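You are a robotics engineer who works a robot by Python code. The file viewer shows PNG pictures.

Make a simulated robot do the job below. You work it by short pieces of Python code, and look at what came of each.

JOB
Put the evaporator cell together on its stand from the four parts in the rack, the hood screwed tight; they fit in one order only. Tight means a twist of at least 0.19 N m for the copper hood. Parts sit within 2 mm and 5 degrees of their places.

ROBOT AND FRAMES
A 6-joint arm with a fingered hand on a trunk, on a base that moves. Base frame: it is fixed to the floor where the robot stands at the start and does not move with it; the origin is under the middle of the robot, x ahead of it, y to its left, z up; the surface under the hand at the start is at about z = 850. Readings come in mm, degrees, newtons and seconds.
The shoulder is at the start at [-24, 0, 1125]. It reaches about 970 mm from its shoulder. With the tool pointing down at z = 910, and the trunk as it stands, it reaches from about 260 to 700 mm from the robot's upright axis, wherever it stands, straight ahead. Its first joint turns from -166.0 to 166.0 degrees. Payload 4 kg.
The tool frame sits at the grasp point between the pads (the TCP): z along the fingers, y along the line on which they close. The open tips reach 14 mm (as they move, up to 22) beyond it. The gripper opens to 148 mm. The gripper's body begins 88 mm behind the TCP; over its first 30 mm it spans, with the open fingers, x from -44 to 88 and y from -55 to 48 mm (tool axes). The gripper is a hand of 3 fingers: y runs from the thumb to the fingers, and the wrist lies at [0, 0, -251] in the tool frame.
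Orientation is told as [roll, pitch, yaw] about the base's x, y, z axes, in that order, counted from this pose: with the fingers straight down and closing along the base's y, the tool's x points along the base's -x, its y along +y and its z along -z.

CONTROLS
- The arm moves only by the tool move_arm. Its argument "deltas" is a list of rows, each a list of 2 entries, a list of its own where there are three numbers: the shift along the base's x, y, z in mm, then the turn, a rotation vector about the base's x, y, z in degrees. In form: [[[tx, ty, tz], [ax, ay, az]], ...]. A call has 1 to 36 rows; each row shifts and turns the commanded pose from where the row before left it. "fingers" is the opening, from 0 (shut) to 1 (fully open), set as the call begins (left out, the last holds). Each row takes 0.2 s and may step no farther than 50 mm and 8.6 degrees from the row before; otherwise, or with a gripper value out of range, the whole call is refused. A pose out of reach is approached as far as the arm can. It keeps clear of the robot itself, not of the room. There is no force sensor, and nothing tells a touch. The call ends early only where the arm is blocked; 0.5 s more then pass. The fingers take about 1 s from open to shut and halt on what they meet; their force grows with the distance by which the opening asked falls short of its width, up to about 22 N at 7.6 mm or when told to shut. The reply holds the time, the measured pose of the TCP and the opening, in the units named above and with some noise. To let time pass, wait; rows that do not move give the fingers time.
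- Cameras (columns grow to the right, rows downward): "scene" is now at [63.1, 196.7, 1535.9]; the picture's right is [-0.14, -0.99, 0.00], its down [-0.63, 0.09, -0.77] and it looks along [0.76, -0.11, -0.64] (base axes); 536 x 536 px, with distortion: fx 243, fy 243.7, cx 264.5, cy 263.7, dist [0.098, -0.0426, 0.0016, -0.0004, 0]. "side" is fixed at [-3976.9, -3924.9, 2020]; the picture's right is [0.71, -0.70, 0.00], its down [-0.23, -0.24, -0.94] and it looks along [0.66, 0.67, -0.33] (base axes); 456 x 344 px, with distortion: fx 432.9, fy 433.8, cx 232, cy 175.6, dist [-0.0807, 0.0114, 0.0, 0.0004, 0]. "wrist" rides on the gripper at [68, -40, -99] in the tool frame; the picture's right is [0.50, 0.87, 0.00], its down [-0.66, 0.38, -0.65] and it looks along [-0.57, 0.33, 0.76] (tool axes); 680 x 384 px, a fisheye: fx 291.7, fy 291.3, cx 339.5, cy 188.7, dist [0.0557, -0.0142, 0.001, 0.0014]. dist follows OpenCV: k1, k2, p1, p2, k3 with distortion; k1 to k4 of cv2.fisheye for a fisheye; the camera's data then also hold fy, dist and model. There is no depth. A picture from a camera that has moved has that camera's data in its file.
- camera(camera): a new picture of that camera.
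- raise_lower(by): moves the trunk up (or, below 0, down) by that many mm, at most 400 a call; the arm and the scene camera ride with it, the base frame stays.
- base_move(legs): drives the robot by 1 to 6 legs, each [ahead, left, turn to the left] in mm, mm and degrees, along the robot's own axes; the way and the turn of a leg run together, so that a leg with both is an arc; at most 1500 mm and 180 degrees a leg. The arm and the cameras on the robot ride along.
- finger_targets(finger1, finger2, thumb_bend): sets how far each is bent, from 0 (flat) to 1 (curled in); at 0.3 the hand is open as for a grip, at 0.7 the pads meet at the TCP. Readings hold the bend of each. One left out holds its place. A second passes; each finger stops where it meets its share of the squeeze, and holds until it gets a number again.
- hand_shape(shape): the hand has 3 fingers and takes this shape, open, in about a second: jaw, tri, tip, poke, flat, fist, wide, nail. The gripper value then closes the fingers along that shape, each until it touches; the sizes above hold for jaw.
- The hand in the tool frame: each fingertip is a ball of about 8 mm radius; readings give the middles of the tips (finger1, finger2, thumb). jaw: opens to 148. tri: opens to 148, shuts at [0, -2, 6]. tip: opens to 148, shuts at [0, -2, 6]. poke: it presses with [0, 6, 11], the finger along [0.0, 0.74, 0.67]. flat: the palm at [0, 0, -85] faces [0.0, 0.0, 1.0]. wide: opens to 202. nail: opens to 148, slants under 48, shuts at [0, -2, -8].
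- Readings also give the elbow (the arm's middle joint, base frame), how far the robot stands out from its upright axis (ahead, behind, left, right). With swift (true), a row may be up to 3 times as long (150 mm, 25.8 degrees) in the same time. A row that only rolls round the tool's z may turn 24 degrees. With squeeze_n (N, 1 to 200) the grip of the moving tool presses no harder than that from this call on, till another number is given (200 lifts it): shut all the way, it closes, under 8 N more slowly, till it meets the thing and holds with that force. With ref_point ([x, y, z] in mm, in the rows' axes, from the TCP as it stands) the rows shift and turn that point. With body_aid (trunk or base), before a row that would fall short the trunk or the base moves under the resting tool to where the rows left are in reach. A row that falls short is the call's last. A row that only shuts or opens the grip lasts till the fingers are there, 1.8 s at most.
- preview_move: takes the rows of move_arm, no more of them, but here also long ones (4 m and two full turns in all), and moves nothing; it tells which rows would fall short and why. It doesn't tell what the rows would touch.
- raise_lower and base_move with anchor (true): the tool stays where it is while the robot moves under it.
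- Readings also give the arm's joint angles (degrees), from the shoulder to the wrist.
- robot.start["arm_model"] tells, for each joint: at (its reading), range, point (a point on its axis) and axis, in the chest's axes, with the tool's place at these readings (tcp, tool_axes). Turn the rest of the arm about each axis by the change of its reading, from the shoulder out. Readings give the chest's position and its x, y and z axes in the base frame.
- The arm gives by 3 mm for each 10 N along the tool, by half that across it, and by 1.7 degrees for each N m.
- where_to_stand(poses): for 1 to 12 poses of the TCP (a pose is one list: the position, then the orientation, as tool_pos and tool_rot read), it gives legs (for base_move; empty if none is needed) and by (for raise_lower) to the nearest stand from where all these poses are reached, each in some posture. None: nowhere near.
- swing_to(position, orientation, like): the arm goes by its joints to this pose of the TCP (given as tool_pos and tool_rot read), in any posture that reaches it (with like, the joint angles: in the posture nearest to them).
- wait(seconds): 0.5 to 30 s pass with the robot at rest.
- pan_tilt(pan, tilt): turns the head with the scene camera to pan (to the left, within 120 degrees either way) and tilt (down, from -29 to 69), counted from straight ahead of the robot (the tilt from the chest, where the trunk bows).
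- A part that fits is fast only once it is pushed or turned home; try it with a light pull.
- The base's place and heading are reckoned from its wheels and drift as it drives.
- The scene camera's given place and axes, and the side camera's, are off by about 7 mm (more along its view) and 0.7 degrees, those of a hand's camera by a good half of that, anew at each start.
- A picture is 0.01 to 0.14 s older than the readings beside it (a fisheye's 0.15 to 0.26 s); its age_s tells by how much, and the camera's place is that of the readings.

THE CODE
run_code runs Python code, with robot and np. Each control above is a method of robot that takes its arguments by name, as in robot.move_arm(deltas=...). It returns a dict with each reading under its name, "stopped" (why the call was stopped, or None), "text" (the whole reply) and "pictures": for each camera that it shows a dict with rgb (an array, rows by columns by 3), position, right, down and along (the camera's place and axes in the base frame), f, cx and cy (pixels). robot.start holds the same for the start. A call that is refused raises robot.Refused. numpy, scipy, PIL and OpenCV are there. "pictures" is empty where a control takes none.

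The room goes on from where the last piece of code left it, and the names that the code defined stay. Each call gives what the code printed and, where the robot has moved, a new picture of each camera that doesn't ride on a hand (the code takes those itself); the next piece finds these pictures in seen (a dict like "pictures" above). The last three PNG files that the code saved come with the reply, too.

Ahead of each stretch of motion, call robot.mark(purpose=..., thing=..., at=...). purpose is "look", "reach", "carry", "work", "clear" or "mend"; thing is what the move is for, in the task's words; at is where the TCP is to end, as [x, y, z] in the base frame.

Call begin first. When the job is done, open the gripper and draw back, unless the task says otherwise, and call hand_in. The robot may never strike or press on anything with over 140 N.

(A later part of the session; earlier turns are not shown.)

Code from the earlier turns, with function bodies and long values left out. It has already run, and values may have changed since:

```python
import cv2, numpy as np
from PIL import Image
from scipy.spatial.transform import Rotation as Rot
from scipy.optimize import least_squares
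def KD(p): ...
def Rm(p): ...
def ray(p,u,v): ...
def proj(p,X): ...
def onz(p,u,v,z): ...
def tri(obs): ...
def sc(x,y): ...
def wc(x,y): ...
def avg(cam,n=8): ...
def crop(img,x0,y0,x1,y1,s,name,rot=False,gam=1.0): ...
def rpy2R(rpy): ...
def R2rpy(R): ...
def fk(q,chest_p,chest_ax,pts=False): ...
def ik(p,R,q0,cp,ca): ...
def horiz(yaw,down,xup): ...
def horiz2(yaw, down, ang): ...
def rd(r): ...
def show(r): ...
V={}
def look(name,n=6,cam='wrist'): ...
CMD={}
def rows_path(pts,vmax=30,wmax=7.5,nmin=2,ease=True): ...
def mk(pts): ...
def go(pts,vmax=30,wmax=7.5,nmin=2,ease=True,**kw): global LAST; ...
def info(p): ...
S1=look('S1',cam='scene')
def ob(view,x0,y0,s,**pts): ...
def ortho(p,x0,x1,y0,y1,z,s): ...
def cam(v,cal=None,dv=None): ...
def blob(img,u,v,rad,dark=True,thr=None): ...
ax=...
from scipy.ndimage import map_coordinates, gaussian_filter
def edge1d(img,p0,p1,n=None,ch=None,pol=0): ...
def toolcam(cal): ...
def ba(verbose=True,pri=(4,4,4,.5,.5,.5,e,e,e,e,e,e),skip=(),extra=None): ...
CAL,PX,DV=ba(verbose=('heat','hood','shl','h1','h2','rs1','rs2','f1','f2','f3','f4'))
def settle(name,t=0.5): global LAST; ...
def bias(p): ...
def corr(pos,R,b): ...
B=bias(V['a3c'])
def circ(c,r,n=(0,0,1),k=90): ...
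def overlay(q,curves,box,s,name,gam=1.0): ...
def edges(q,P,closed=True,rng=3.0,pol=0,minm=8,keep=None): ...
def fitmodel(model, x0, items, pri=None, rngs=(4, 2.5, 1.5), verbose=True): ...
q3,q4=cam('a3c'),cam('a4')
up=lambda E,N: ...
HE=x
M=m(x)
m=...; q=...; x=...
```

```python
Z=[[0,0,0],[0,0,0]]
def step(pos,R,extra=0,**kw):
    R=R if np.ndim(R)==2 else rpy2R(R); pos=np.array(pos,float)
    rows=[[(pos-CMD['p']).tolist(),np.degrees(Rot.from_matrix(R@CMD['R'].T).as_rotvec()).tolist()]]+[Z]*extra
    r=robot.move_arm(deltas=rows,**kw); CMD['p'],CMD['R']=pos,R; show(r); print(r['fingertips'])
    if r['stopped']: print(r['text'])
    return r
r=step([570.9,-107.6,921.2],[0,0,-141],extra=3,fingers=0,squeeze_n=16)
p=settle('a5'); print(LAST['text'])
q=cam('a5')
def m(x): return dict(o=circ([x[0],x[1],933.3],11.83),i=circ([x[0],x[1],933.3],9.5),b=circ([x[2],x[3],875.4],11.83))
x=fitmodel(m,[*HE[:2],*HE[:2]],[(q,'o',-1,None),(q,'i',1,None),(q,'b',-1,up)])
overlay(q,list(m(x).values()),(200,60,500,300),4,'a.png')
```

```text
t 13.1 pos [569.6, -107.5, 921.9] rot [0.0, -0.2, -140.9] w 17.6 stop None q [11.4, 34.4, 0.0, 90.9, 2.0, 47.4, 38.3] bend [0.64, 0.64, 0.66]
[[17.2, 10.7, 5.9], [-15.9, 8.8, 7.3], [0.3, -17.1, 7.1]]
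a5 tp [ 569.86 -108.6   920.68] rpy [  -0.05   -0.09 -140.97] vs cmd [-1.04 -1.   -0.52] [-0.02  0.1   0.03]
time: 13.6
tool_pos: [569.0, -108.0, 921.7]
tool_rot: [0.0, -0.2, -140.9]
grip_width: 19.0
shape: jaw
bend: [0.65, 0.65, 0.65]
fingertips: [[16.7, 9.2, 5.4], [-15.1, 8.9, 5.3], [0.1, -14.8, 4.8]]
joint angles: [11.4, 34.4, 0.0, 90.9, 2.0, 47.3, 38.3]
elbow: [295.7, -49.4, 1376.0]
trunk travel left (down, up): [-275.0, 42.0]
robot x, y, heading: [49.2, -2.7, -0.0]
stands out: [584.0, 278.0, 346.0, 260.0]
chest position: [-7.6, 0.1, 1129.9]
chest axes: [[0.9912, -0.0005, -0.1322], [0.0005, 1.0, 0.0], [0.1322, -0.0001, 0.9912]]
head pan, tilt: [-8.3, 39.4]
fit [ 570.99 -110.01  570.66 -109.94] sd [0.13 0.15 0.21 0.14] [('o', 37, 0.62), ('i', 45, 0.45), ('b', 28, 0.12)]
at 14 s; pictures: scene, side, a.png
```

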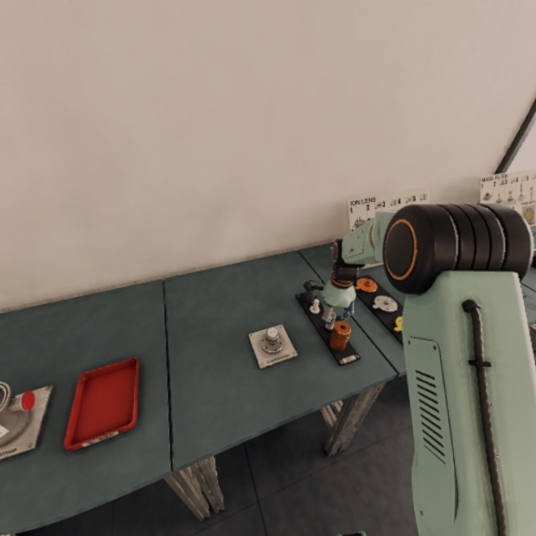

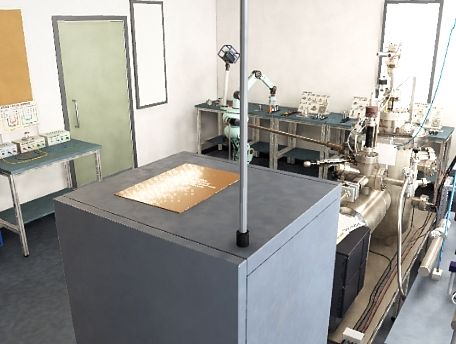

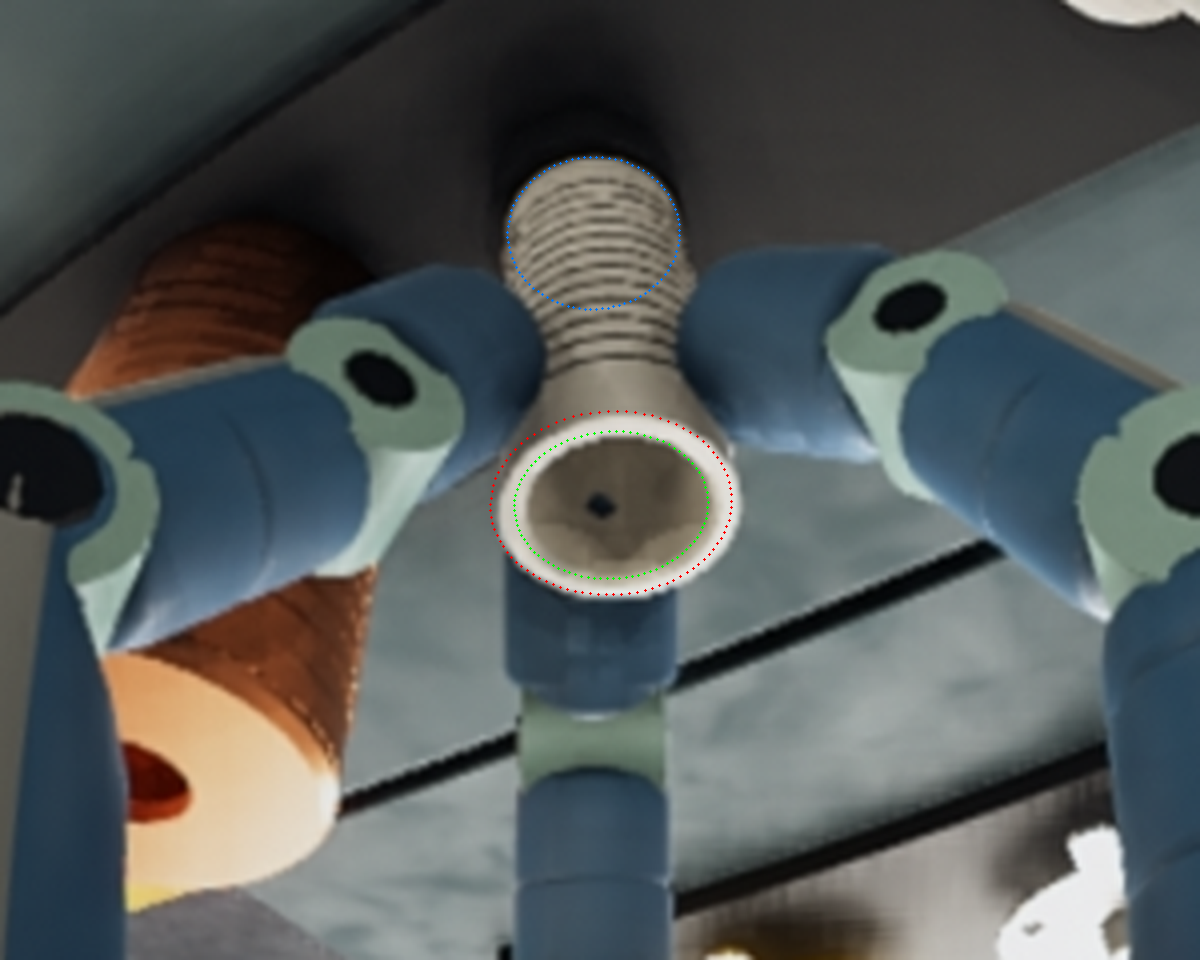

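```python
robot.mark(purpose='carry',thing='heater',at=[542,88,975])
r=go([([570.6,-107.8,937],[0,0,-141]),([570.6,-107.8,978],[0,0,-141])],vmax=10)
p=settle('a6',0.6); print(LAST['fingertips'],LAST['grip_width'])
p=look('a6',n=16)
crop(p['rgb'],300,20,400,140,9,'a.png',gam=0.5)
crop(p['rgb'],200,0,500,300,4,'b.png')
```

```text
t 15.6 pos [568.1, -107.9, 979.0] rot [0.0, -0.2, -140.9] w 19.0 stop None q [11.5, 29.5, 0.0, 89.2, 1.8, 54.0, 38.4] bend [0.65, 0.65, 0.65]
   rows 8 err [-2.5 -0.1  1. ] [-0.13  0.16  0.1 ]
a6 tp [ 568.47 -107.75  977.42] rpy [  -0.04   -0.12 -140.95] vs cmd [-2.13  0.05 -0.58] [-0.05  0.11  0.05]
[[16.7, 9.2, 5.4], [-15.1, 7.3, 4.9], [0.1, -14.8, 4.8]] 19.3
at 16 s; pictures: scene, side, a.png, b.png
```

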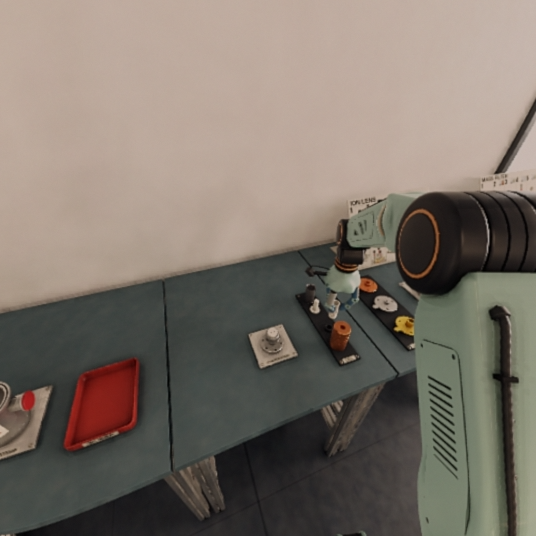

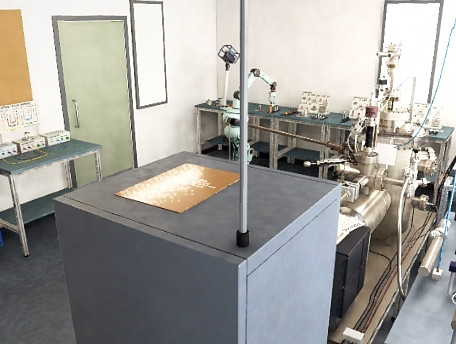

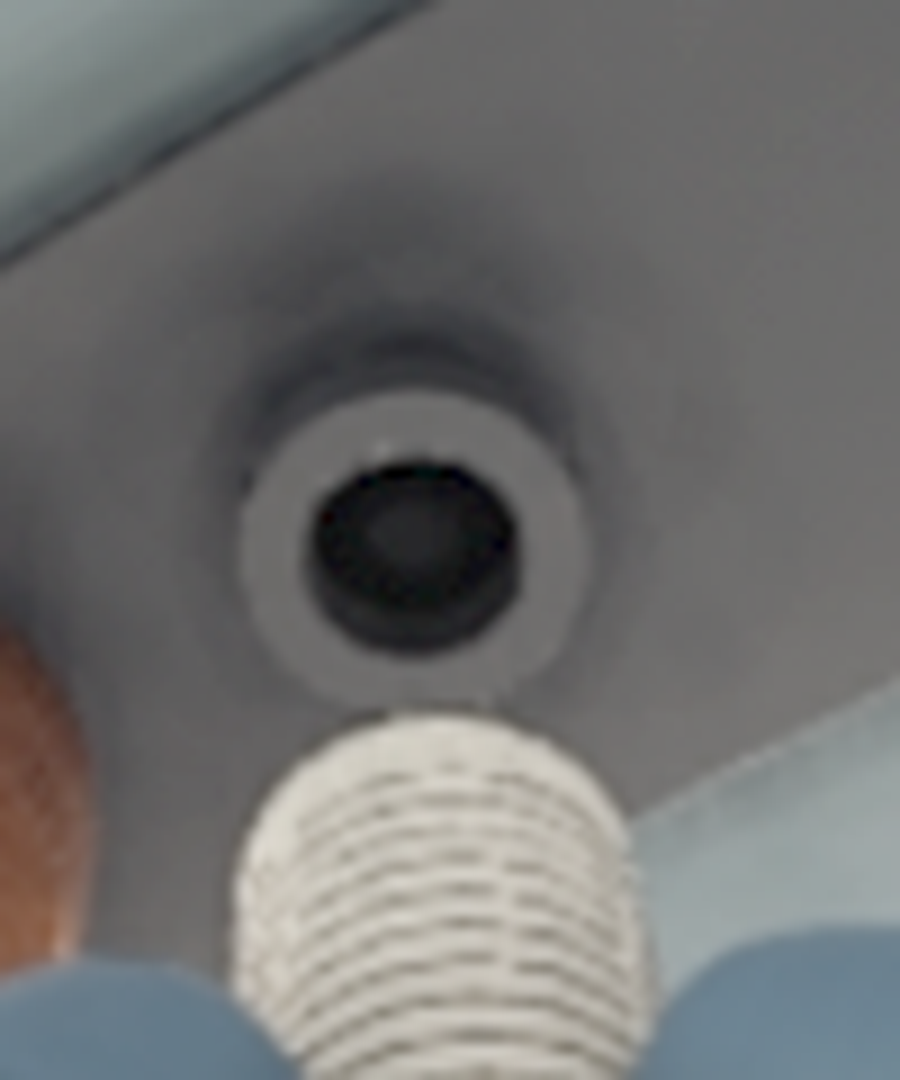

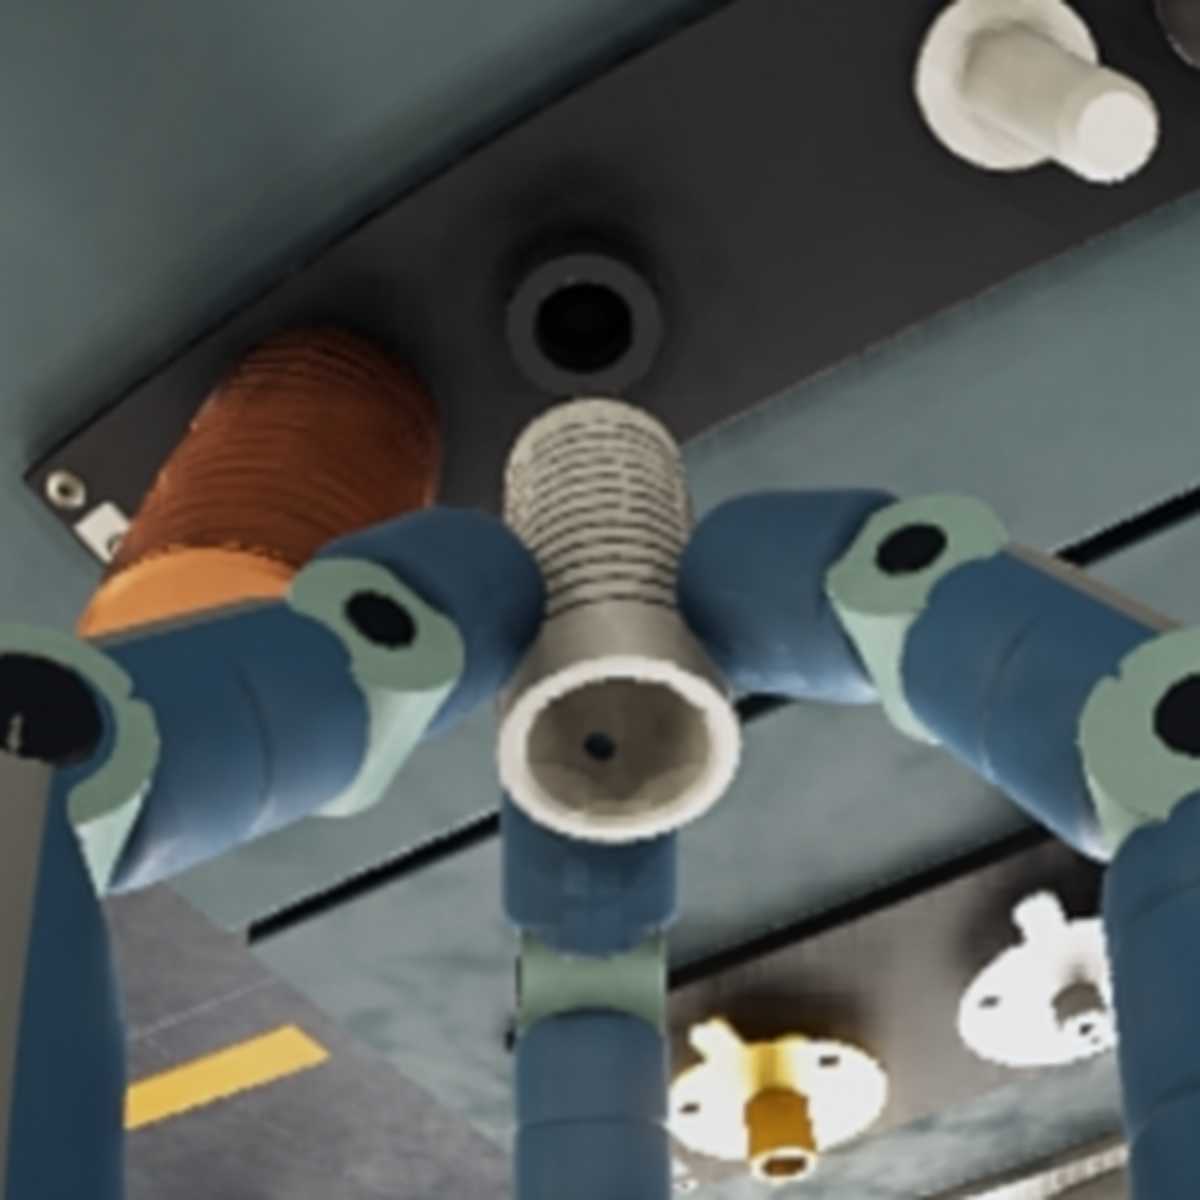

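```python
cp=np.array(LAST['chest position']);ca=LAST['chest axes']; q_now=np.array(LAST['joint angles'])
print(fk(q_now,cp,ca)[0],LAST['tool_pos'])
q6=cam('a6')
def heater_model(x,q,L=58):
    # x: top centre (tool xyz), tilt x,y
    n=np.array([x[3],x[4],1.]);n/=np.linalg.norm(n); T=lambda P:P@q['tR'].T+q['tp']
    return dict(o=T(circ(x[:3],11.83,n)),i=T(circ(x[:3],9.45,n)),b=T(circ(x[:3]+n*L,11.83,n)))
HG=fitmodel(lambda x:heater_model(x,q6),[-2.5,2.5,-12.6,0.02,-0.02],[(q6,'o',-1,None),(q6,'i',1,None),(q6,'b',-1,up)],pri=[5,5,.5,.2,.2],rngs=(6,4,2,1.5))
overlay(q6,list(heater_model(HG,q6).values()),(300,80,400,220),7,'a.png')
C=np.array(S1['position']); print(C)
from scipy.optimize import minimize
def ev(x):
    q=np.r_[x[0],x[1],0,x[2],x[3],x[4],q_now[6]]; p,R,P=fk(q,cp,ca,True); b=p+R[:,2]*48; d=C-b; D=np.linalg.norm(d)
    return q,p,R,b,D,np.degrees(np.arccos(d@R[:,2]/D)),P
x0=q_now[[0,1,3,4,5]]
for Dm,Am in((450,80),(380,75),(320,70)):
  for sg in(-1,1):
    s=minimize(lambda x:np.sum(((x-x0)*[1.5,1.5,1.2,.6,.6])**2)/1e3,[10,0,95,sg*90,90],constraints=[dict(type='ineq',fun=lambda x:[(Dm-ev(x)[4])/10,(Am-ev(x)[5])/3])],bounds=[(-60,60),(-30,60),(30,140),(-150,150),(-108,108)],method='SLSQP')
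    q,p,R,b,D,A,P=ev(s.x); print(Dm,Am,round(s.fun,1),q.round(0),p.round(0),R[:,2],'D',round(D),round(A),proj(S1,b).round(0),'elbow',P[3].round(0),'wrist',P[5].round(0))
```

```text
[ 568.02 -107.69  978.34] [568.1, -107.9, 978.8]
fit [ -0.06   2.72 -12.79  -0.    -0.02] sd [0.25 0.18 0.41 0.   0.  ] [('o', 90, 0.29), ('i', 82, 0.9), ('b', 27, 0.12)]
[ 111.5  196.6 1535.9]
450 80 20.8 [  60.    7.    0.   30. -150.  108.   38.] [  40. -102. 1858.] [-0.79  0.49  0.36] D 450 99 [[ -7. 471.]] elbow [ 112.  -72. 1484.] wrist [ 239. -225. 1769.]
450 80 2.8 [  9.  24.   0. 115.  45. 108.  38.] [ 310.  124. 1126.] [-0.62  0.77 -0.13] D 450 80 [[271. 397.]] elbow [ 247.  -29. 1426.] wrist [ 466.  -69. 1159.]
380 75 21.4 [  60.    2.    0.   30. -150.  108.   38.] [  11.  -49. 1864.] [-0.81  0.51  0.29] D 430 103 [[ 58. 433.]] elbow [  97.  -45. 1492.] wrist [ 214. -177. 1792.]
380 75 5.9 [ 10.  20.   0. 140.  51. 108.  38.] [ 206.  156. 1151.] [-0.52  0.84  0.15] D 384 76 [[255. 480.]] elbow [ 225.  -28. 1442.] wrist [ 336.  -55. 1113.]
320 70 22.5 [  60.   -6.    0.   30. -150.  108.   38.] [ -39.   36. 1862.] [-0.84  0.52  0.17] D 408 111 [[146. 374.]] elbow [  73.   -1. 1499.] wrist [ 170.  -95. 1819.]
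320 70 7.8 [ 10.   5.   0. 140.  70. 108.  38.] [ 264.  189. 1219.] [-0.26  0.96  0.11] D 343 84 [[216. 394.]] elbow [ 143.  -13. 1482.] wrist [ 330.  -52. 1192.]
at 16 s; pictures: a.png
```

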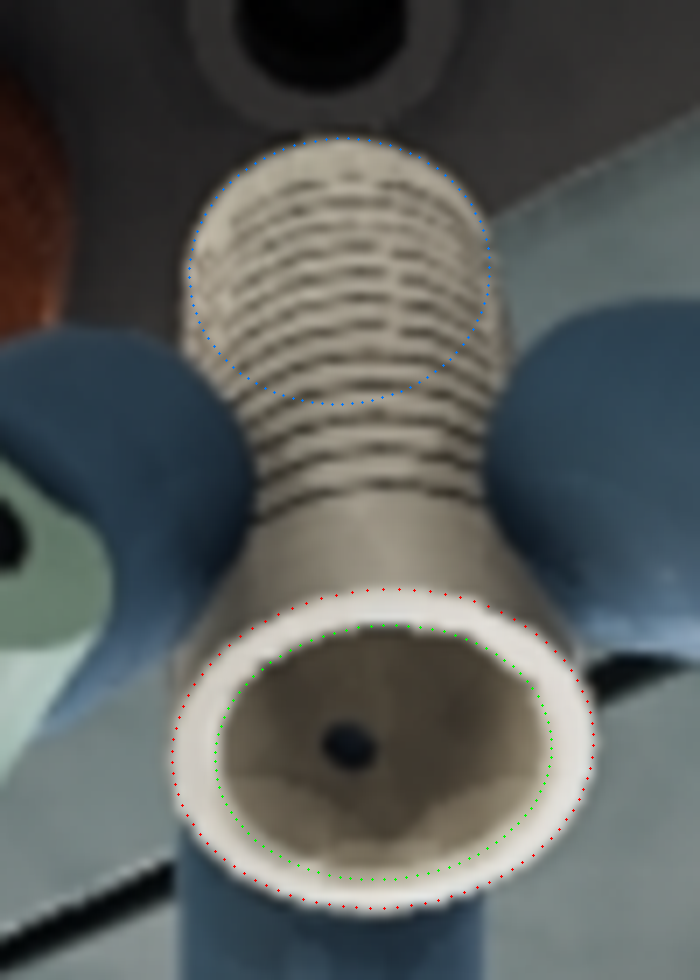

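```python
for x in([14,10,122,62,110],[14,10,122,70,110],[16,8,112,72,110],[18,14,125,65,110],[14,14,125,58,110],[20,5,110,80,110]):
    q,p,R,b,D,A,P=ev(np.array(x,float)); print(q.round(0),p.round(0),R[:,2],'D',round(D),round(A),proj(S1,b).round(0),'elbow',P[3].round(0),'wrist',P[5].round(0))
def jpath(q0,q1,n=8):
    out=[]
    for t in np.linspace(0,1,n+1)[1:]:
        out.append(fk(q0+(q1-q0)*t,cp,ca))
    return out
qL=np.array([16,10,0,120,68,109,38.4])
pts=jpath(q_now,qL)
for p,R in pts: print(p.round(0),R[:,2])
rows=rows_path([(CMD['p'],CMD['R'])]+pts,40,8)
print(len(rows),robot.preview_move(deltas=rows)['text'])
```

```text
[ 14.  10.   0. 122.  62. 110.  38.] [ 327.  142. 1221.] [-0.34  0.94 -0.05] D 375 81 [[251. 346.]] elbow [ 169.  -25. 1472.] wrist [ 413.  -93. 1234.]
[ 14.  10.   0. 122.  70. 110.  38.] [ 353.  150. 1240.] [-0.24  0.97  0.02] D 374 80 [[242. 320.]] elbow [ 169.  -25. 1472.] wrist [ 413.  -93. 1234.]
[ 16.   8.   0. 112.  72. 110.  38.] [ 394.  133. 1284.] [-0.19  0.98 -0.06] D 374 82 [[249. 279.]] elbow [ 156.  -25. 1477.] wrist [ 441. -113. 1298.]
[ 18.  14.   0. 125.  65. 110.  38.] [ 340.  125. 1202.] [-0.23  0.97  0.03] D 398 78 [[260. 339.]] elbow [ 189.  -39. 1461.] wrist [ 399. -119. 1195.]
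[ 14.  14.   0. 125.  58. 110.  38.] [ 307.  137. 1190.] [-0.39  0.92 -0.02] D 390 78 [[257. 371.]] elbow [ 192.  -31. 1461.] wrist [ 406.  -93. 1194.]
[ 20.   5.   0. 110.  80. 110.  38.] [ 419.  114. 1332.] [-0.04  1.    0.  ] D 369 83 [[258. 238.]] elbow [ 137.  -24. 1484.] wrist [ 429. -137. 1332.]
[524. -71. 986.] [-0.11  0.15 -0.98]
[ 485.  -32. 1002.] [-0.19  0.31 -0.93]
[ 452.    8. 1027.] [-0.25  0.48 -0.84]
[ 425.   46. 1059.] [-0.29  0.63 -0.72]
[ 403.   80. 1098.] [-0.3   0.76 -0.57]
[ 386.  107. 1141.] [-0.29  0.87 -0.4 ]
[ 373.  126. 1188.] [-0.26  0.94 -0.22]
[ 362.  136. 1236.] [-0.22  0.97 -0.03]
14 every row is in reach
fingertips at the last pose, as now bent (base frame): [[375.0, 144.0, 1227.0], [344.0, 137.0, 1228.0], [359.0, 141.0, 1251.0]]
at 16 s; pictures: scene, side
```

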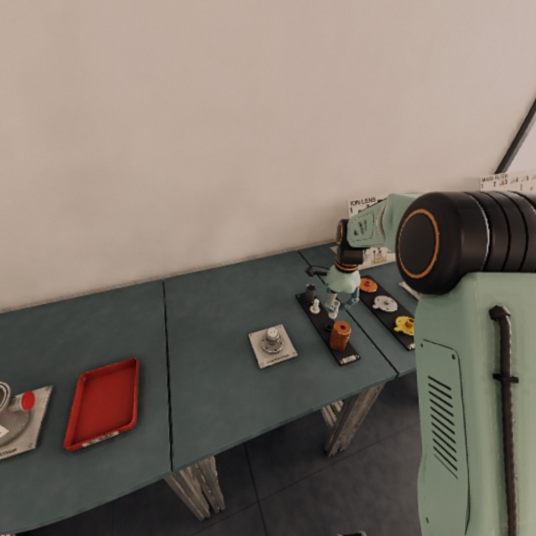

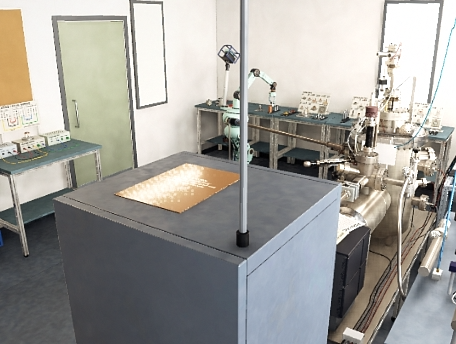

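```python
qL=np.array([14,11,0,123,70,109,38.4])
pts=jpath(q_now,qL)
adj=[[35,0,32],[40,0,45],[35,0,42],[25,0,32],[15,0,20],[7,0,10],[2,0,3],[0,0,0]]
pts=[(p+a,R) for (p,R),a in zip(pts,adj)]
rows=rows_path([(CMD['p'],CMD['R'])]+pts,40,8); print(len(rows),robot.preview_move(deltas=rows)['text'])
robot.mark(purpose='look',thing='heater pins',at=pts[-1][0].round().tolist())
r=go(pts,vmax=40,wmax=8)
p=settle('a7',0.6)
S2=look('S2',n=24,cam='scene')
b=p['tp']+p['tR']@[0,1.5,45]; uv=proj(S2,b)[0]; print(uv)
x0,y0=int(uv[0])-25,int(uv[1])-25
crop(S2['rgb'],x0,y0,x0+60,y0+50,18,'a.png',gam=0.8); print(x0,y0)
crop(p['rgb'],200,0,500,300,4,'b.png')
```

```text
14 every row is in reach
fingertips at the last pose, as now bent (base frame): [[366.0, 159.0, 1219.0], [336.0, 152.0, 1222.0], [352.0, 155.0, 1244.0]]
t 19.3 pos [352.2, 148.5, 1227.8] rot [-91.4, -3.3, -166.8] w 19.3 stop None q [14.2, 10.8, 0.0, 123.3, 69.8, 109.0, 38.3] bend [0.65, 0.65, 0.65]
   rows 14 err [-1.28 -2.44 -1.15] [ 0.01  0.03 -0.1 ]
a7 tp [ 352.35  151.17 1226.48] rpy [ -91.26   -3.29 -166.65] vs cmd [-1.13  0.24 -2.47] [-0.12 -0.01  0.06]
[243.53 325.02]
218 300
at 20 s; pictures: scene, side, a.png, b.png
```

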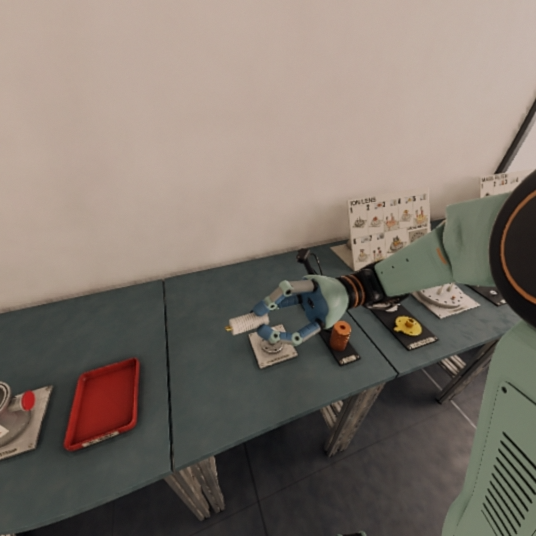

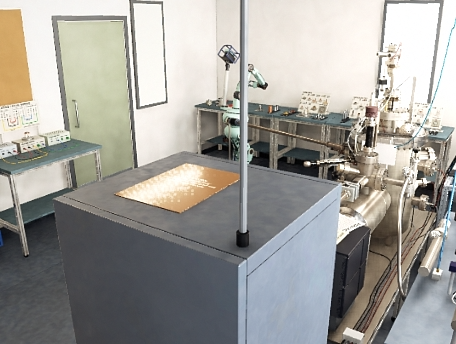

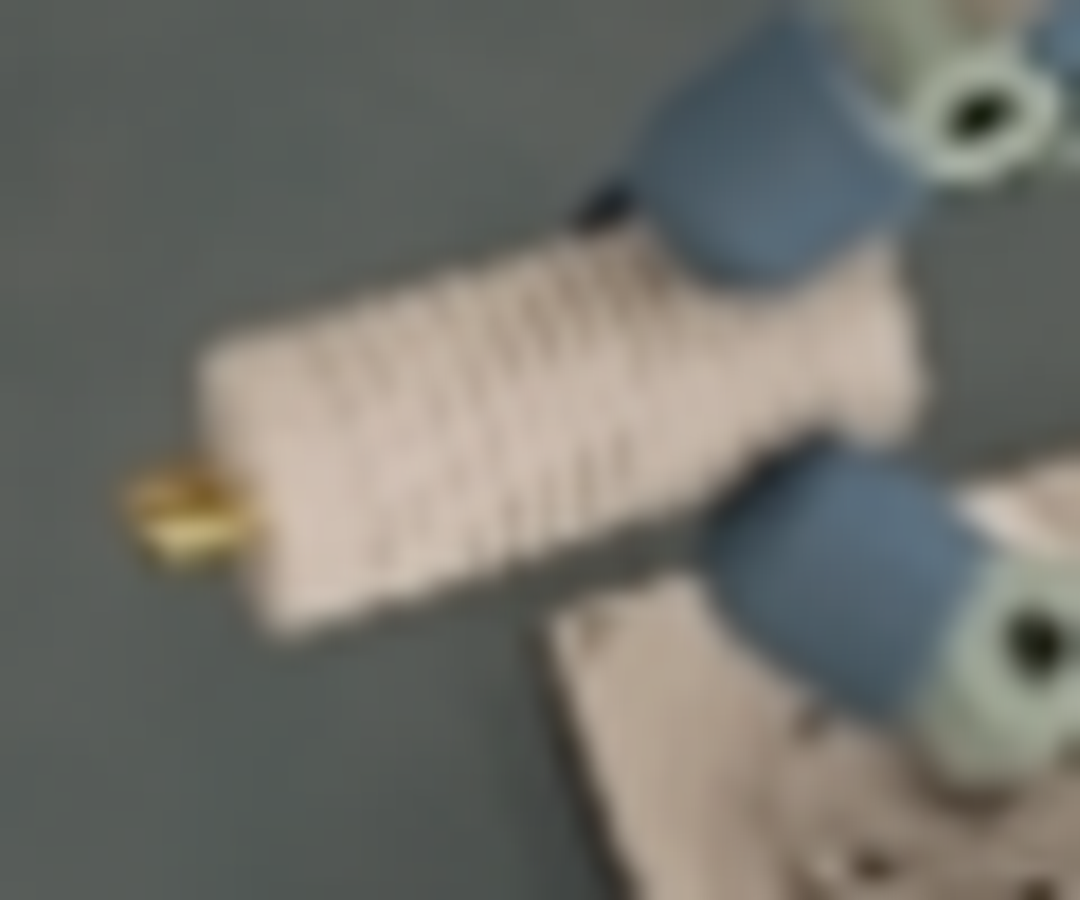

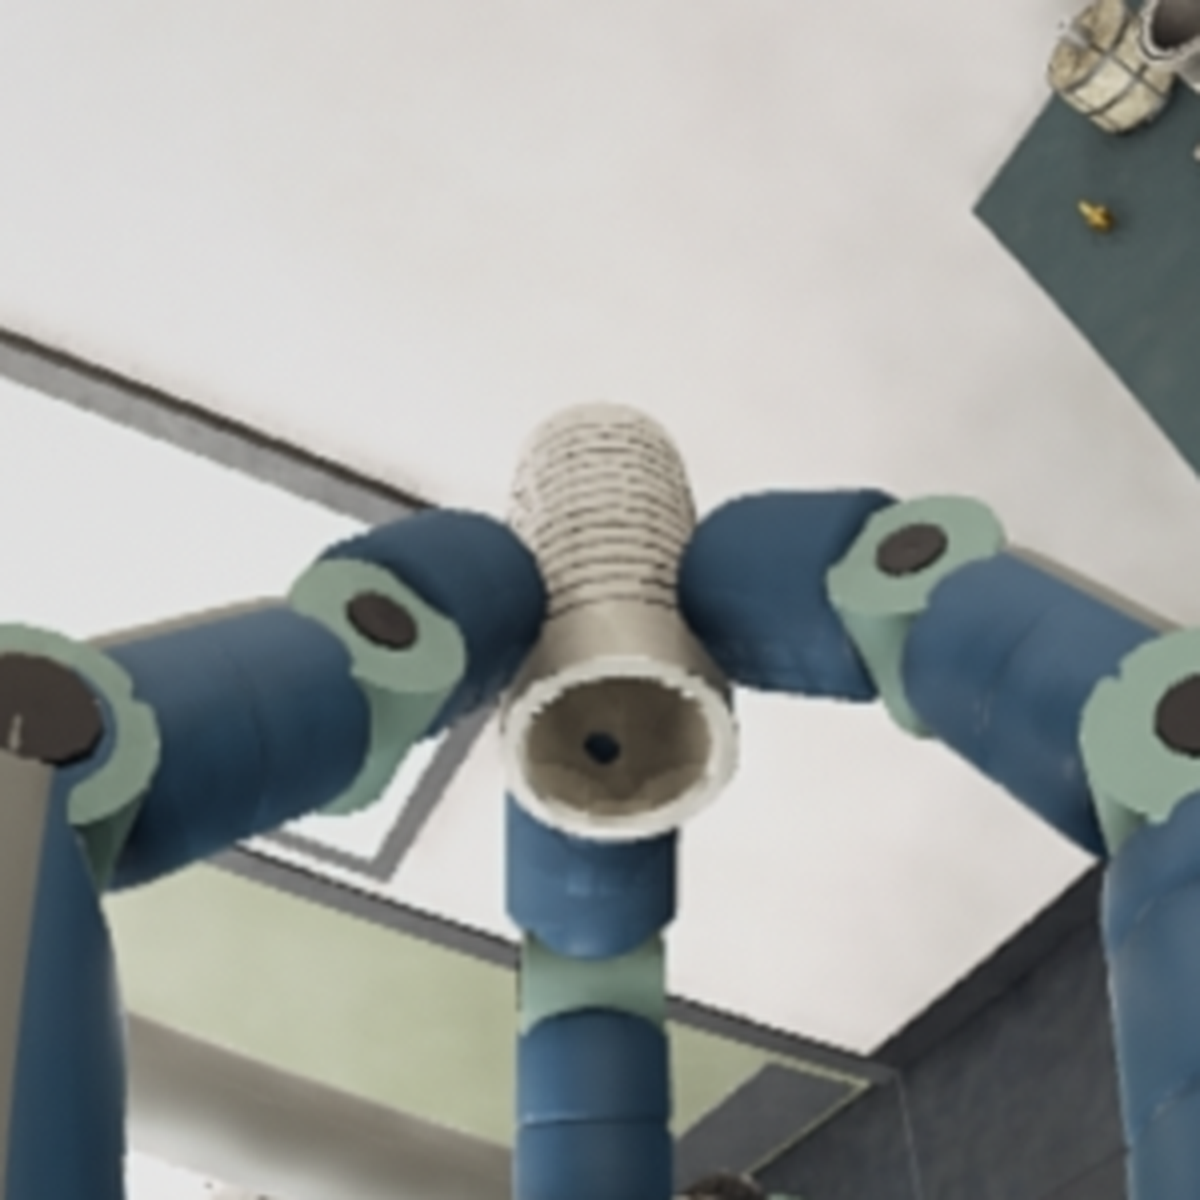

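```python
a=S2['rgb'][318:338,220:242]
Image.fromarray(a).resize((22*45,20*45),Image.NEAREST).save('a.png')
crop(S2['rgb'],215,235,425,360,6,'b.png')
p=V['a7']; bt=np.array([0,1.5,45]); b=p['tp']+p['tR']@bt
d=p['tR'].T@(S2['position']-b); print('to camera in tool',d,np.linalg.norm(d),'az',np.degrees(np.arctan2(d[1],d[0])),'polar',np.degrees(np.arccos(d[2]/np.linalg.norm(d))))
az=np.degrees(np.arctan2(d[1],d[0]))
for da in(-17,17):
    u=np.array([np.cos(np.radians(az+da)),np.sin(np.radians(az+da)),0])
    P=np.array([bt+6*u,bt+6*u+[0,0,10],bt-6*u,bt-6*u+[0,0,10]])@p['tR'].T+p['tp']
    print(az+da,(proj(S2,P)-proj(S2,b)).round(1).tolist(),'yaw needed',[(101.3-(180-(az+da))+k*180) for k in(-2,-1,0)])
g=S2['rgb'].astype(float); Y=(g[...,0]+g[...,1])/2-g[...,2]
print(np.round(Y[323:334,222:236]).astype(int))
```

```text
to camera in tool [-242.58 -295.22   61.64] 387.04039982121225 az -129.4086985531071 polar 80.83582007512956
-146.4086985531071 [[0.9, 1.0], [-5.5, 3.0], [-0.9, -1.0], [-7.1, 1.0]] yaw needed [np.float64(-585.1086985531072), np.float64(-405.1086985531071), np.float64(-225.1086985531071)]
-112.40869855310709 [[0.3, -1.3], [-6.1, 0.7], [-0.3, 1.3], [-6.5, 3.3]] yaw needed [np.float64(-551.1086985531072), np.float64(-371.1086985531071), np.float64(-191.1086985531071)]
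[[ 2  2  2  2  2  5  9 16 22 26 26 26 26 26]
 [ 2  2  3  4  6  8 14 20 26 27 27 26 26 24]
 [ 2  3  5 10 16 22 27 32 32 30 28 26 26 24]
 [ 2  4 12 24 34 42 44 46 42 37 32 28 25 24]
 [ 2  6 18 34 50 58 59 58 54 48 38 30 26 25]
 [ 2  6 17 36 54 64 66 67 64 58 45 34 27 24]
 [ 2  4 12 28 46 60 66 66 63 55 44 34 26 24]
 [ 2  2  8 16 33 46 50 48 44 40 34 30 26 25]
 [ 2  2  4  8 17 24 26 24 22 23 25 26 26 26]
 [ 2  1  2  4  6  8  9 10 10 14 20 24 24 24]
 [ 2  1  0  2  2  2  2  3  4 10 16 20 22 21]]
at 20 s; pictures: a.png, b.png
```

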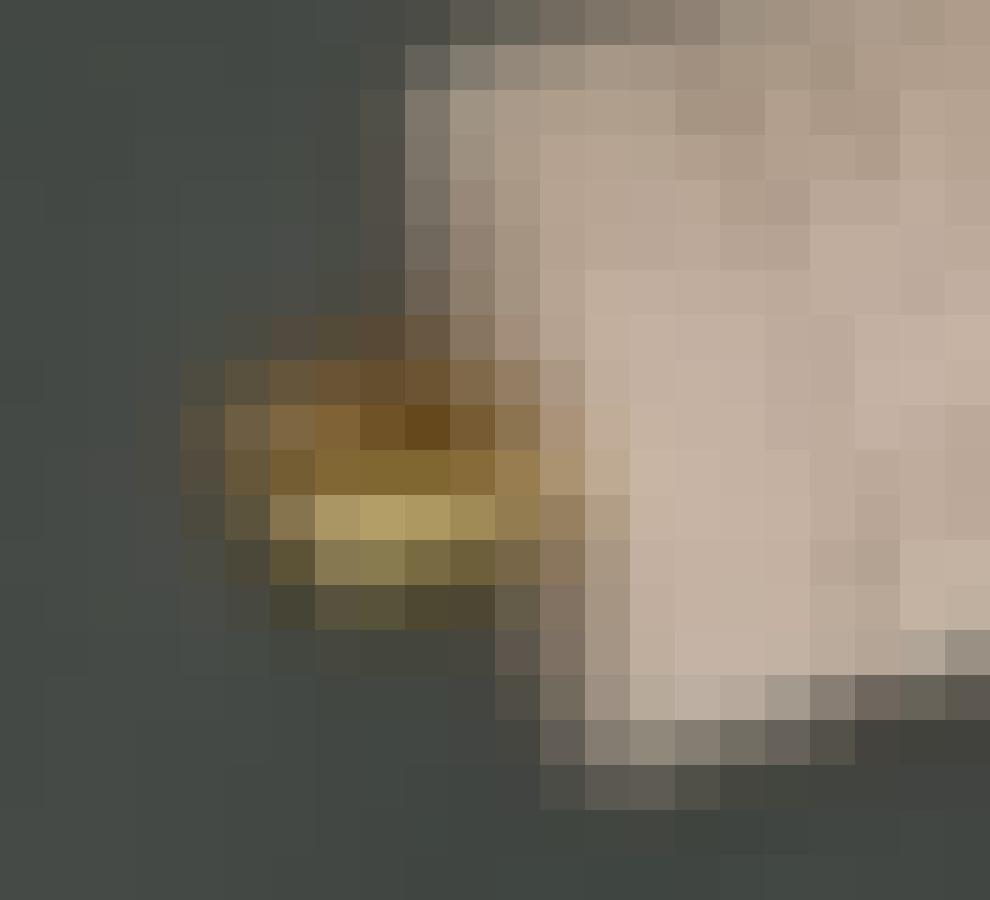

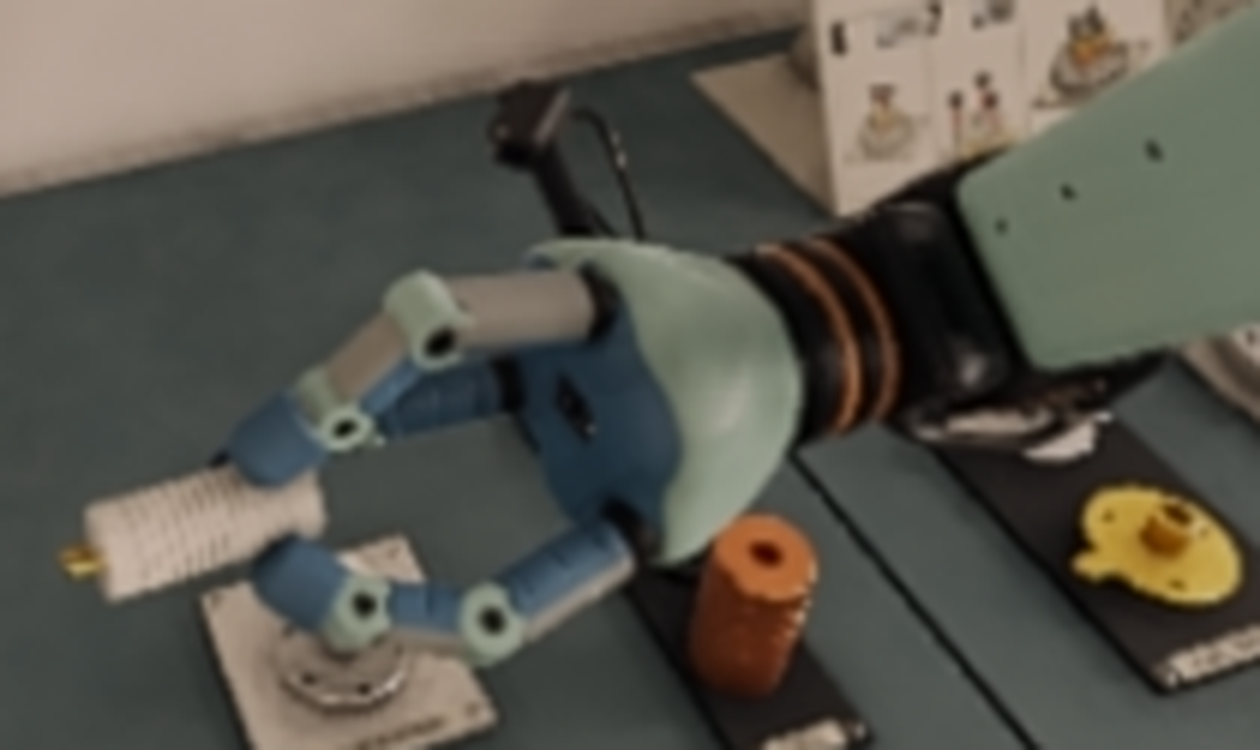

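```python
R1=CMD['R']@Rot.from_euler('z',-30,degrees=True).as_matrix()
r=go([(CMD['p']+[6,0,0],R1)],wmax=8)
p=settle('a8',0.5)
S3=look('S3',n=24,cam='scene')
crop(S3['rgb'],218,298,278,348,18,'a.png',gam=0.8)
a=S3['rgb'][316:338,220:242]
Image.fromarray(a).resize((22*40,22*40),Image.NEAREST).save('b.png')
g=S3['rgb'].astype(float); Y=(g[...,0]+g[...,1])/2-g[...,2]
print(np.round(Y[318:334,220:236]).astype(int))
```

```text
t 21.3 pos [356.7, 152.0, 1228.4] rot [-91.6, 26.6, -167.6] w 19.3 stop None q [13.8, 11.3, 0.0, 122.4, 70.4, 108.9, 8.8] bend [0.65, 0.65, 0.65]
   rows 5 err [-2.78  1.06 -0.55] [ 0.02  0.13 -0.1 ]
a8 tp [ 359.58  152.21 1228.95] rpy [ -91.36   26.63 -167.51] vs cmd [ 0.11  1.28 -0.  ] [-0.19  0.05 -0.12]
[[ 2  2  1  2  4  4  7 12 20 26 28 27 26 26 26 26]
 [ 2  1  2  5  9 12 16 19 24 28 28 27 26 26 26 26]
 [ 0  2  6 13 22 29 32 32 30 30 29 28 26 24 26 26]
 [ 2  4 10 23 37 46 47 42 35 30 28 27 26 25 25 24]
 [ 2  4 13 26 40 47 46 37 30 28 27 26 26 25 25 25]
 [ 2  2 10 19 27 29 27 22 20 22 24 26 26 26 24 24]
 [ 2  2  4  8 12 12 12 12 15 20 24 26 26 24 24 24]
 [ 1  2  2  2  4  6 10 16 21 26 28 28 26 26 26 25]
 [ 2  2  2  2  4 10 20 31 36 38 35 32 28 26 26 24]
 [ 1  0  2  2  5 16 30 42 46 42 37 32 28 26 26 26]
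 [ 1  2  2  2  6 14 26 34 34 31 28 26 27 26 26 25]
 [ 2  2  2  2  4  9 14 17 16 16 16 21 23 24 24 22]
 [ 2  2  2  2  3  4  6  6  5  6  9 14 18 18 18 15]
 [ 2  2  2  2  2  2  2  2  2  2  4  8 10 11 10  8]
 [ 2  2  2  2  2  2  1  1  1  2  2  4  5  5  4  3]
 [ 0  2  2  2  1  2  2  1  0  0  1  2  2  2  2  2]]
at 22 s; pictures: scene, side, a.png, b.png
```

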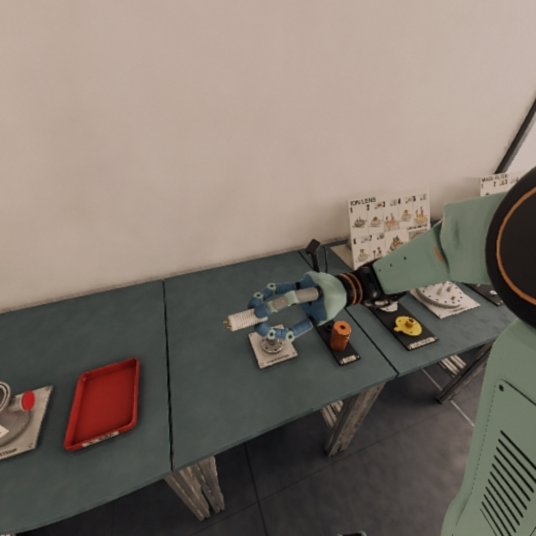

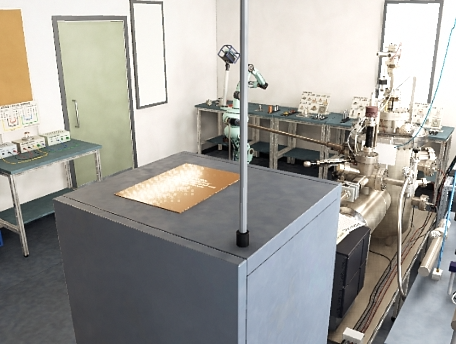

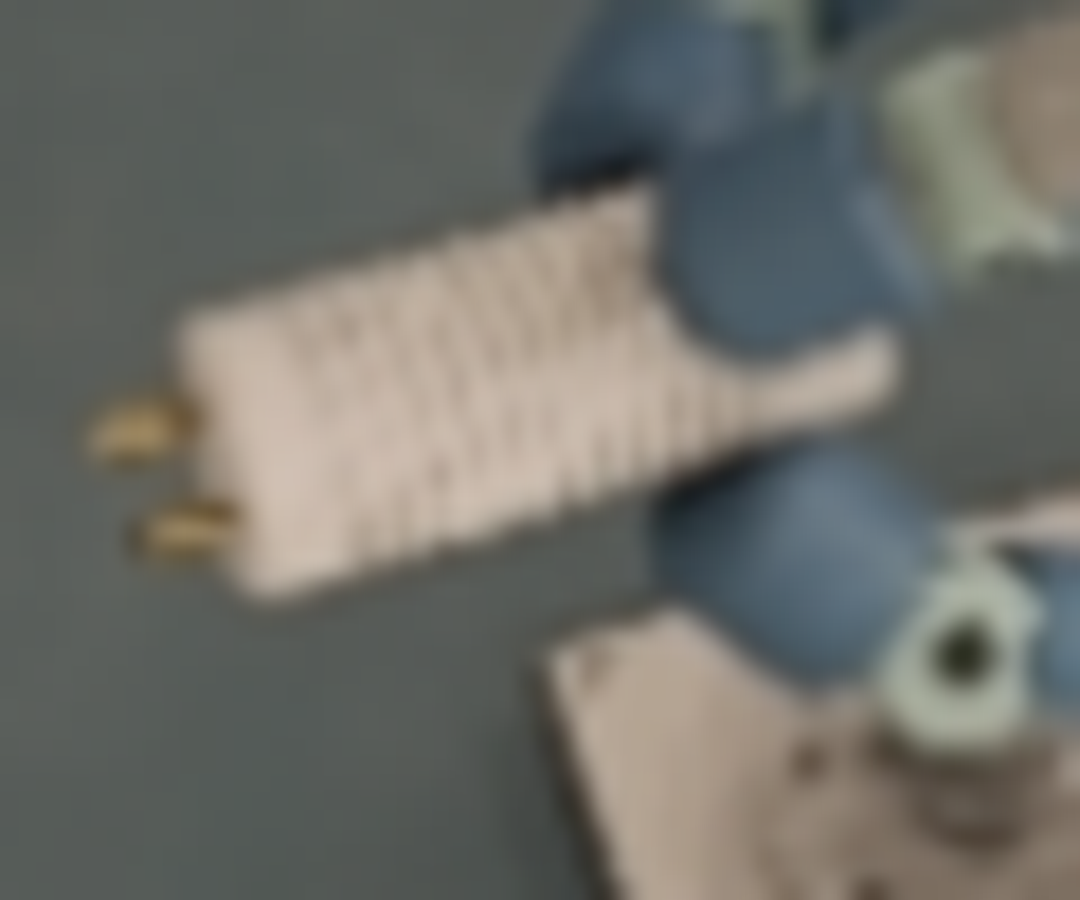

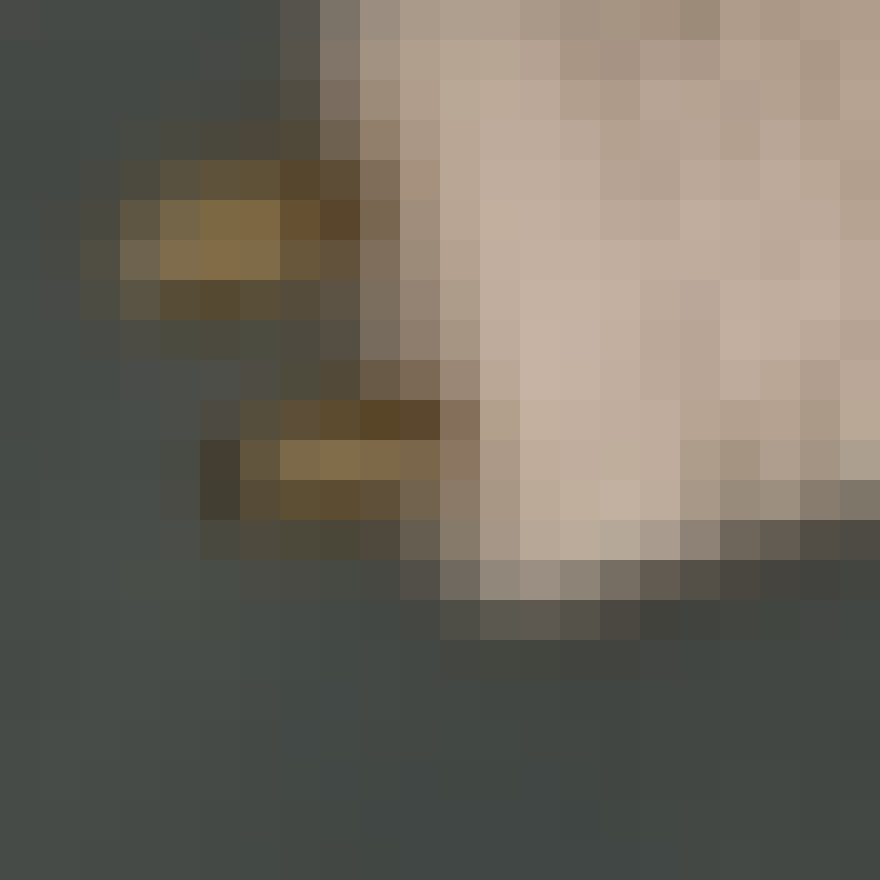

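```python
import matplotlib; matplotlib.use('Agg'); import matplotlib.pyplot as plt
fig,ax=plt.subplots(2,3,figsize=(15,9))
for row,(S,v,c0) in enumerate([(S2,'a7',(231.0,327.3)),(S3,'a8',(229.8,324.0))]):
    p=V[v]; b=p['tp']+p['tR']@[0,1.5,45]; u=proj(S,b+p['tR']@[0,-.02,1])[0]-proj(S,b)[0]; sc_=np.linalg.norm(u); u/=sc_; n=np.array([u[1],-u[0]]); n*=np.sign(n[1])
    d=p['tR'].T@(S['position']-b); az=np.degrees(np.arctan2(d[1],d[0])); print(v,'az',az,'u',u,'px/mm',sc_)
    s=np.arange(-12,12.01,.1); g=S['rgb'].astype(float)
    def prof(ts): return np.mean([[map_coordinates(g[...,c],[c0[1]+t*u[1]+s*n[1],c0[0]+t*u[0]+s*n[0]],order=3) for c in range(3)] for t in ts],0)
    P=prof(np.arange(2.5,4.6,.5)); Bd=prof(np.arange(-5,-3,.5))
    ax[row,0].plot(s,P.T); ax[row,1].plot(s,(P[0]+P[1])/2-P[2]); ax[row,1].plot(s,P[0]-P[2]); ax[row,2].plot(s,Bd.T)
    for a_ in ax[row]: a_.grid()
    gr=np.gradient(Bd.mean(0)); e0,e1=s[gr.argmax()],s[gr.argmin()]; print('body',e0,e1,'w',e1-e0,'mid',(e0+e1)/2)
    Yp=P[0]-P[2]
    def f(x): return x[0]+x[1]*np.exp(-(s-x[2])**2/2/x[3]**2)+x[4]*np.exp(-(s-x[5])**2/2/x[6]**2)-Yp
    if row==1:
        x=least_squares(f,[0,50,-3,1.4,50,3,1.4]).x; print(x,'sep px',x[5]-x[2])
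plt.tight_layout(); plt.savefig('a.png',dpi=80)
```

```text
Traceback (most recent call last):
  File "code35", line 2, in <module>
    import matplotlib; matplotlib.use('Agg'); import matplotlib.pyplot as plt
    ^^^^^^^^^^^^^^^^^
ModuleNotFoundError: No module named 'matplotlib'
at 22 s; pictures: none, as the robot has not moved
```

```python
for row,(S,v,c0) in enumerate([(S2,'a7',(231.0,327.3)),(S3,'a8',(229.8,324.0))]):
    p=V[v]; b=p['tp']+p['tR']@[0,1.5,45]; u=proj(S,b+p['tR']@[0,-.02,1])[0]-proj(S,b)[0]; sc_=np.linalg.norm(u); u/=sc_; n=np.array([u[1],-u[0]]); n*=np.sign(n[1])
    d=p['tR'].T@(S['position']-b); az=np.degrees(np.arctan2(d[1],d[0])); print(v,'az',az,'u',u,'px/mm',sc_)
    s=np.arange(-12,12.01,.1); g=S['rgb'].astype(float)
    def prof(ts): return np.mean([[map_coordinates(g[...,c],[c0[1]+t*u[1]+s*n[1],c0[0]+t*u[0]+s*n[0]],order=3) for c in range(3)] for t in ts],0)
    P=prof(np.arange(2.5,4.6,.5)); Bd=prof(np.arange(-5,-3,.5))
    gr=np.gradient(Bd.mean(0)); e0,e1=s[gr.argmax()],s[gr.argmin()]; print('body',e0,e1,'w',e1-e0,'mid',(e0+e1)/2)
    Yp=P[0]-P[2]
    print(s[60:181:5]); print(Yp[60:181:5].round(0)); print((P[0]-P[1])[60:181:5].round(0)); print(P.mean(0)[60:181:5].round(0))
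    def f(x): return x[0]+x[1]*np.exp(-(s-x[2])**2/2/x[3]**2)+x[4]*np.exp(-(s-x[5])**2/2/x[6]**2)-Yp
    if row==1:
        x=least_squares(f,[0,50,-3,1.4,50,3,1.4]).x; print(x,'sep px',x[5]-x[2])
    else:
        x=least_squares(lambda x:f([x[0],x[1],x[2],1.3,x[3],x[4],1.25]),[0,50,-1,50,1]).x; print(x,'sep px',x[4]-x[2])
```

```text
a7 az -129.4086985531071 u [-0.96  0.29] px/mm 0.6552402454509568
body -8.400000000000013 7.59999999999993 w 15.999999999999943 mid -0.4000000000000412
[-6.  -5.5 -5.  -4.5 -4.  -3.5 -3.  -2.5 -2.  -1.5 -1.  -0.5 -0.   0.5  1.   1.5  2.   2.5  3.   3.5  4.   4.5  5.   5.5  6. ]
[ 1.  2.  3.  6. 13. 22. 35. 48. 60. 69. 74. 76. 77. 75. 71. 61. 49. 36. 24. 14.  7.  3.  1.  1. -0.]
[-3. -3. -2. -1.  2.  7. 13. 19. 24. 27. 27. 26. 24. 21. 18. 15. 11.  8.  4.  1. -2. -3. -3. -4. -4.]
[ 73.  73.  73.  72.  71.  71.  74.  79.  86.  88.  84.  87. 108. 135. 141. 123.  98.  79.  68.  65.  66.  67.  68.  68.  67.]
[-0.22 64.45 -1.51 62.57  1.13] sep px 2.6357660184922884
a8 az -100.71671316651548 u [-0.96  0.29] px/mm 0.6467717272546449
body -8.700000000000012 7.09999999999993 w 15.799999999999942 mid -0.8000000000000407
[-6.  -5.5 -5.  -4.5 -4.  -3.5 -3.  -2.5 -2.  -1.5 -1.  -0.5 -0.   0.5  1.   1.5  2.   2.5  3.   3.5  4.   4.5  5.   5.5  6. ]
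[16. 26. 39. 50. 58. 59. 53. 42. 29. 19. 12. 11. 14. 22. 32. 42. 49. 49. 43. 33. 22. 13.  7.  3.  1.]
[ 3.  8. 13. 18. 22. 22. 20. 15.  9.  5.  2.  2.  3.  6. 11. 16. 18. 18. 15. 11.  6.  2. -1. -3. -4.]
[ 70.  74.  82.  92. 101. 104.  96.  82.  72.  71.  73.  73.  72.  71.  73.  83.  95.  93.  79.  69.  68.  69.  70.  70.  70.]
[-1.1  60.45 -3.69  1.44 50.72  2.28  1.38] sep px 5.975448355752221
at 22 s; pictures: none, as the robot has not moved
```

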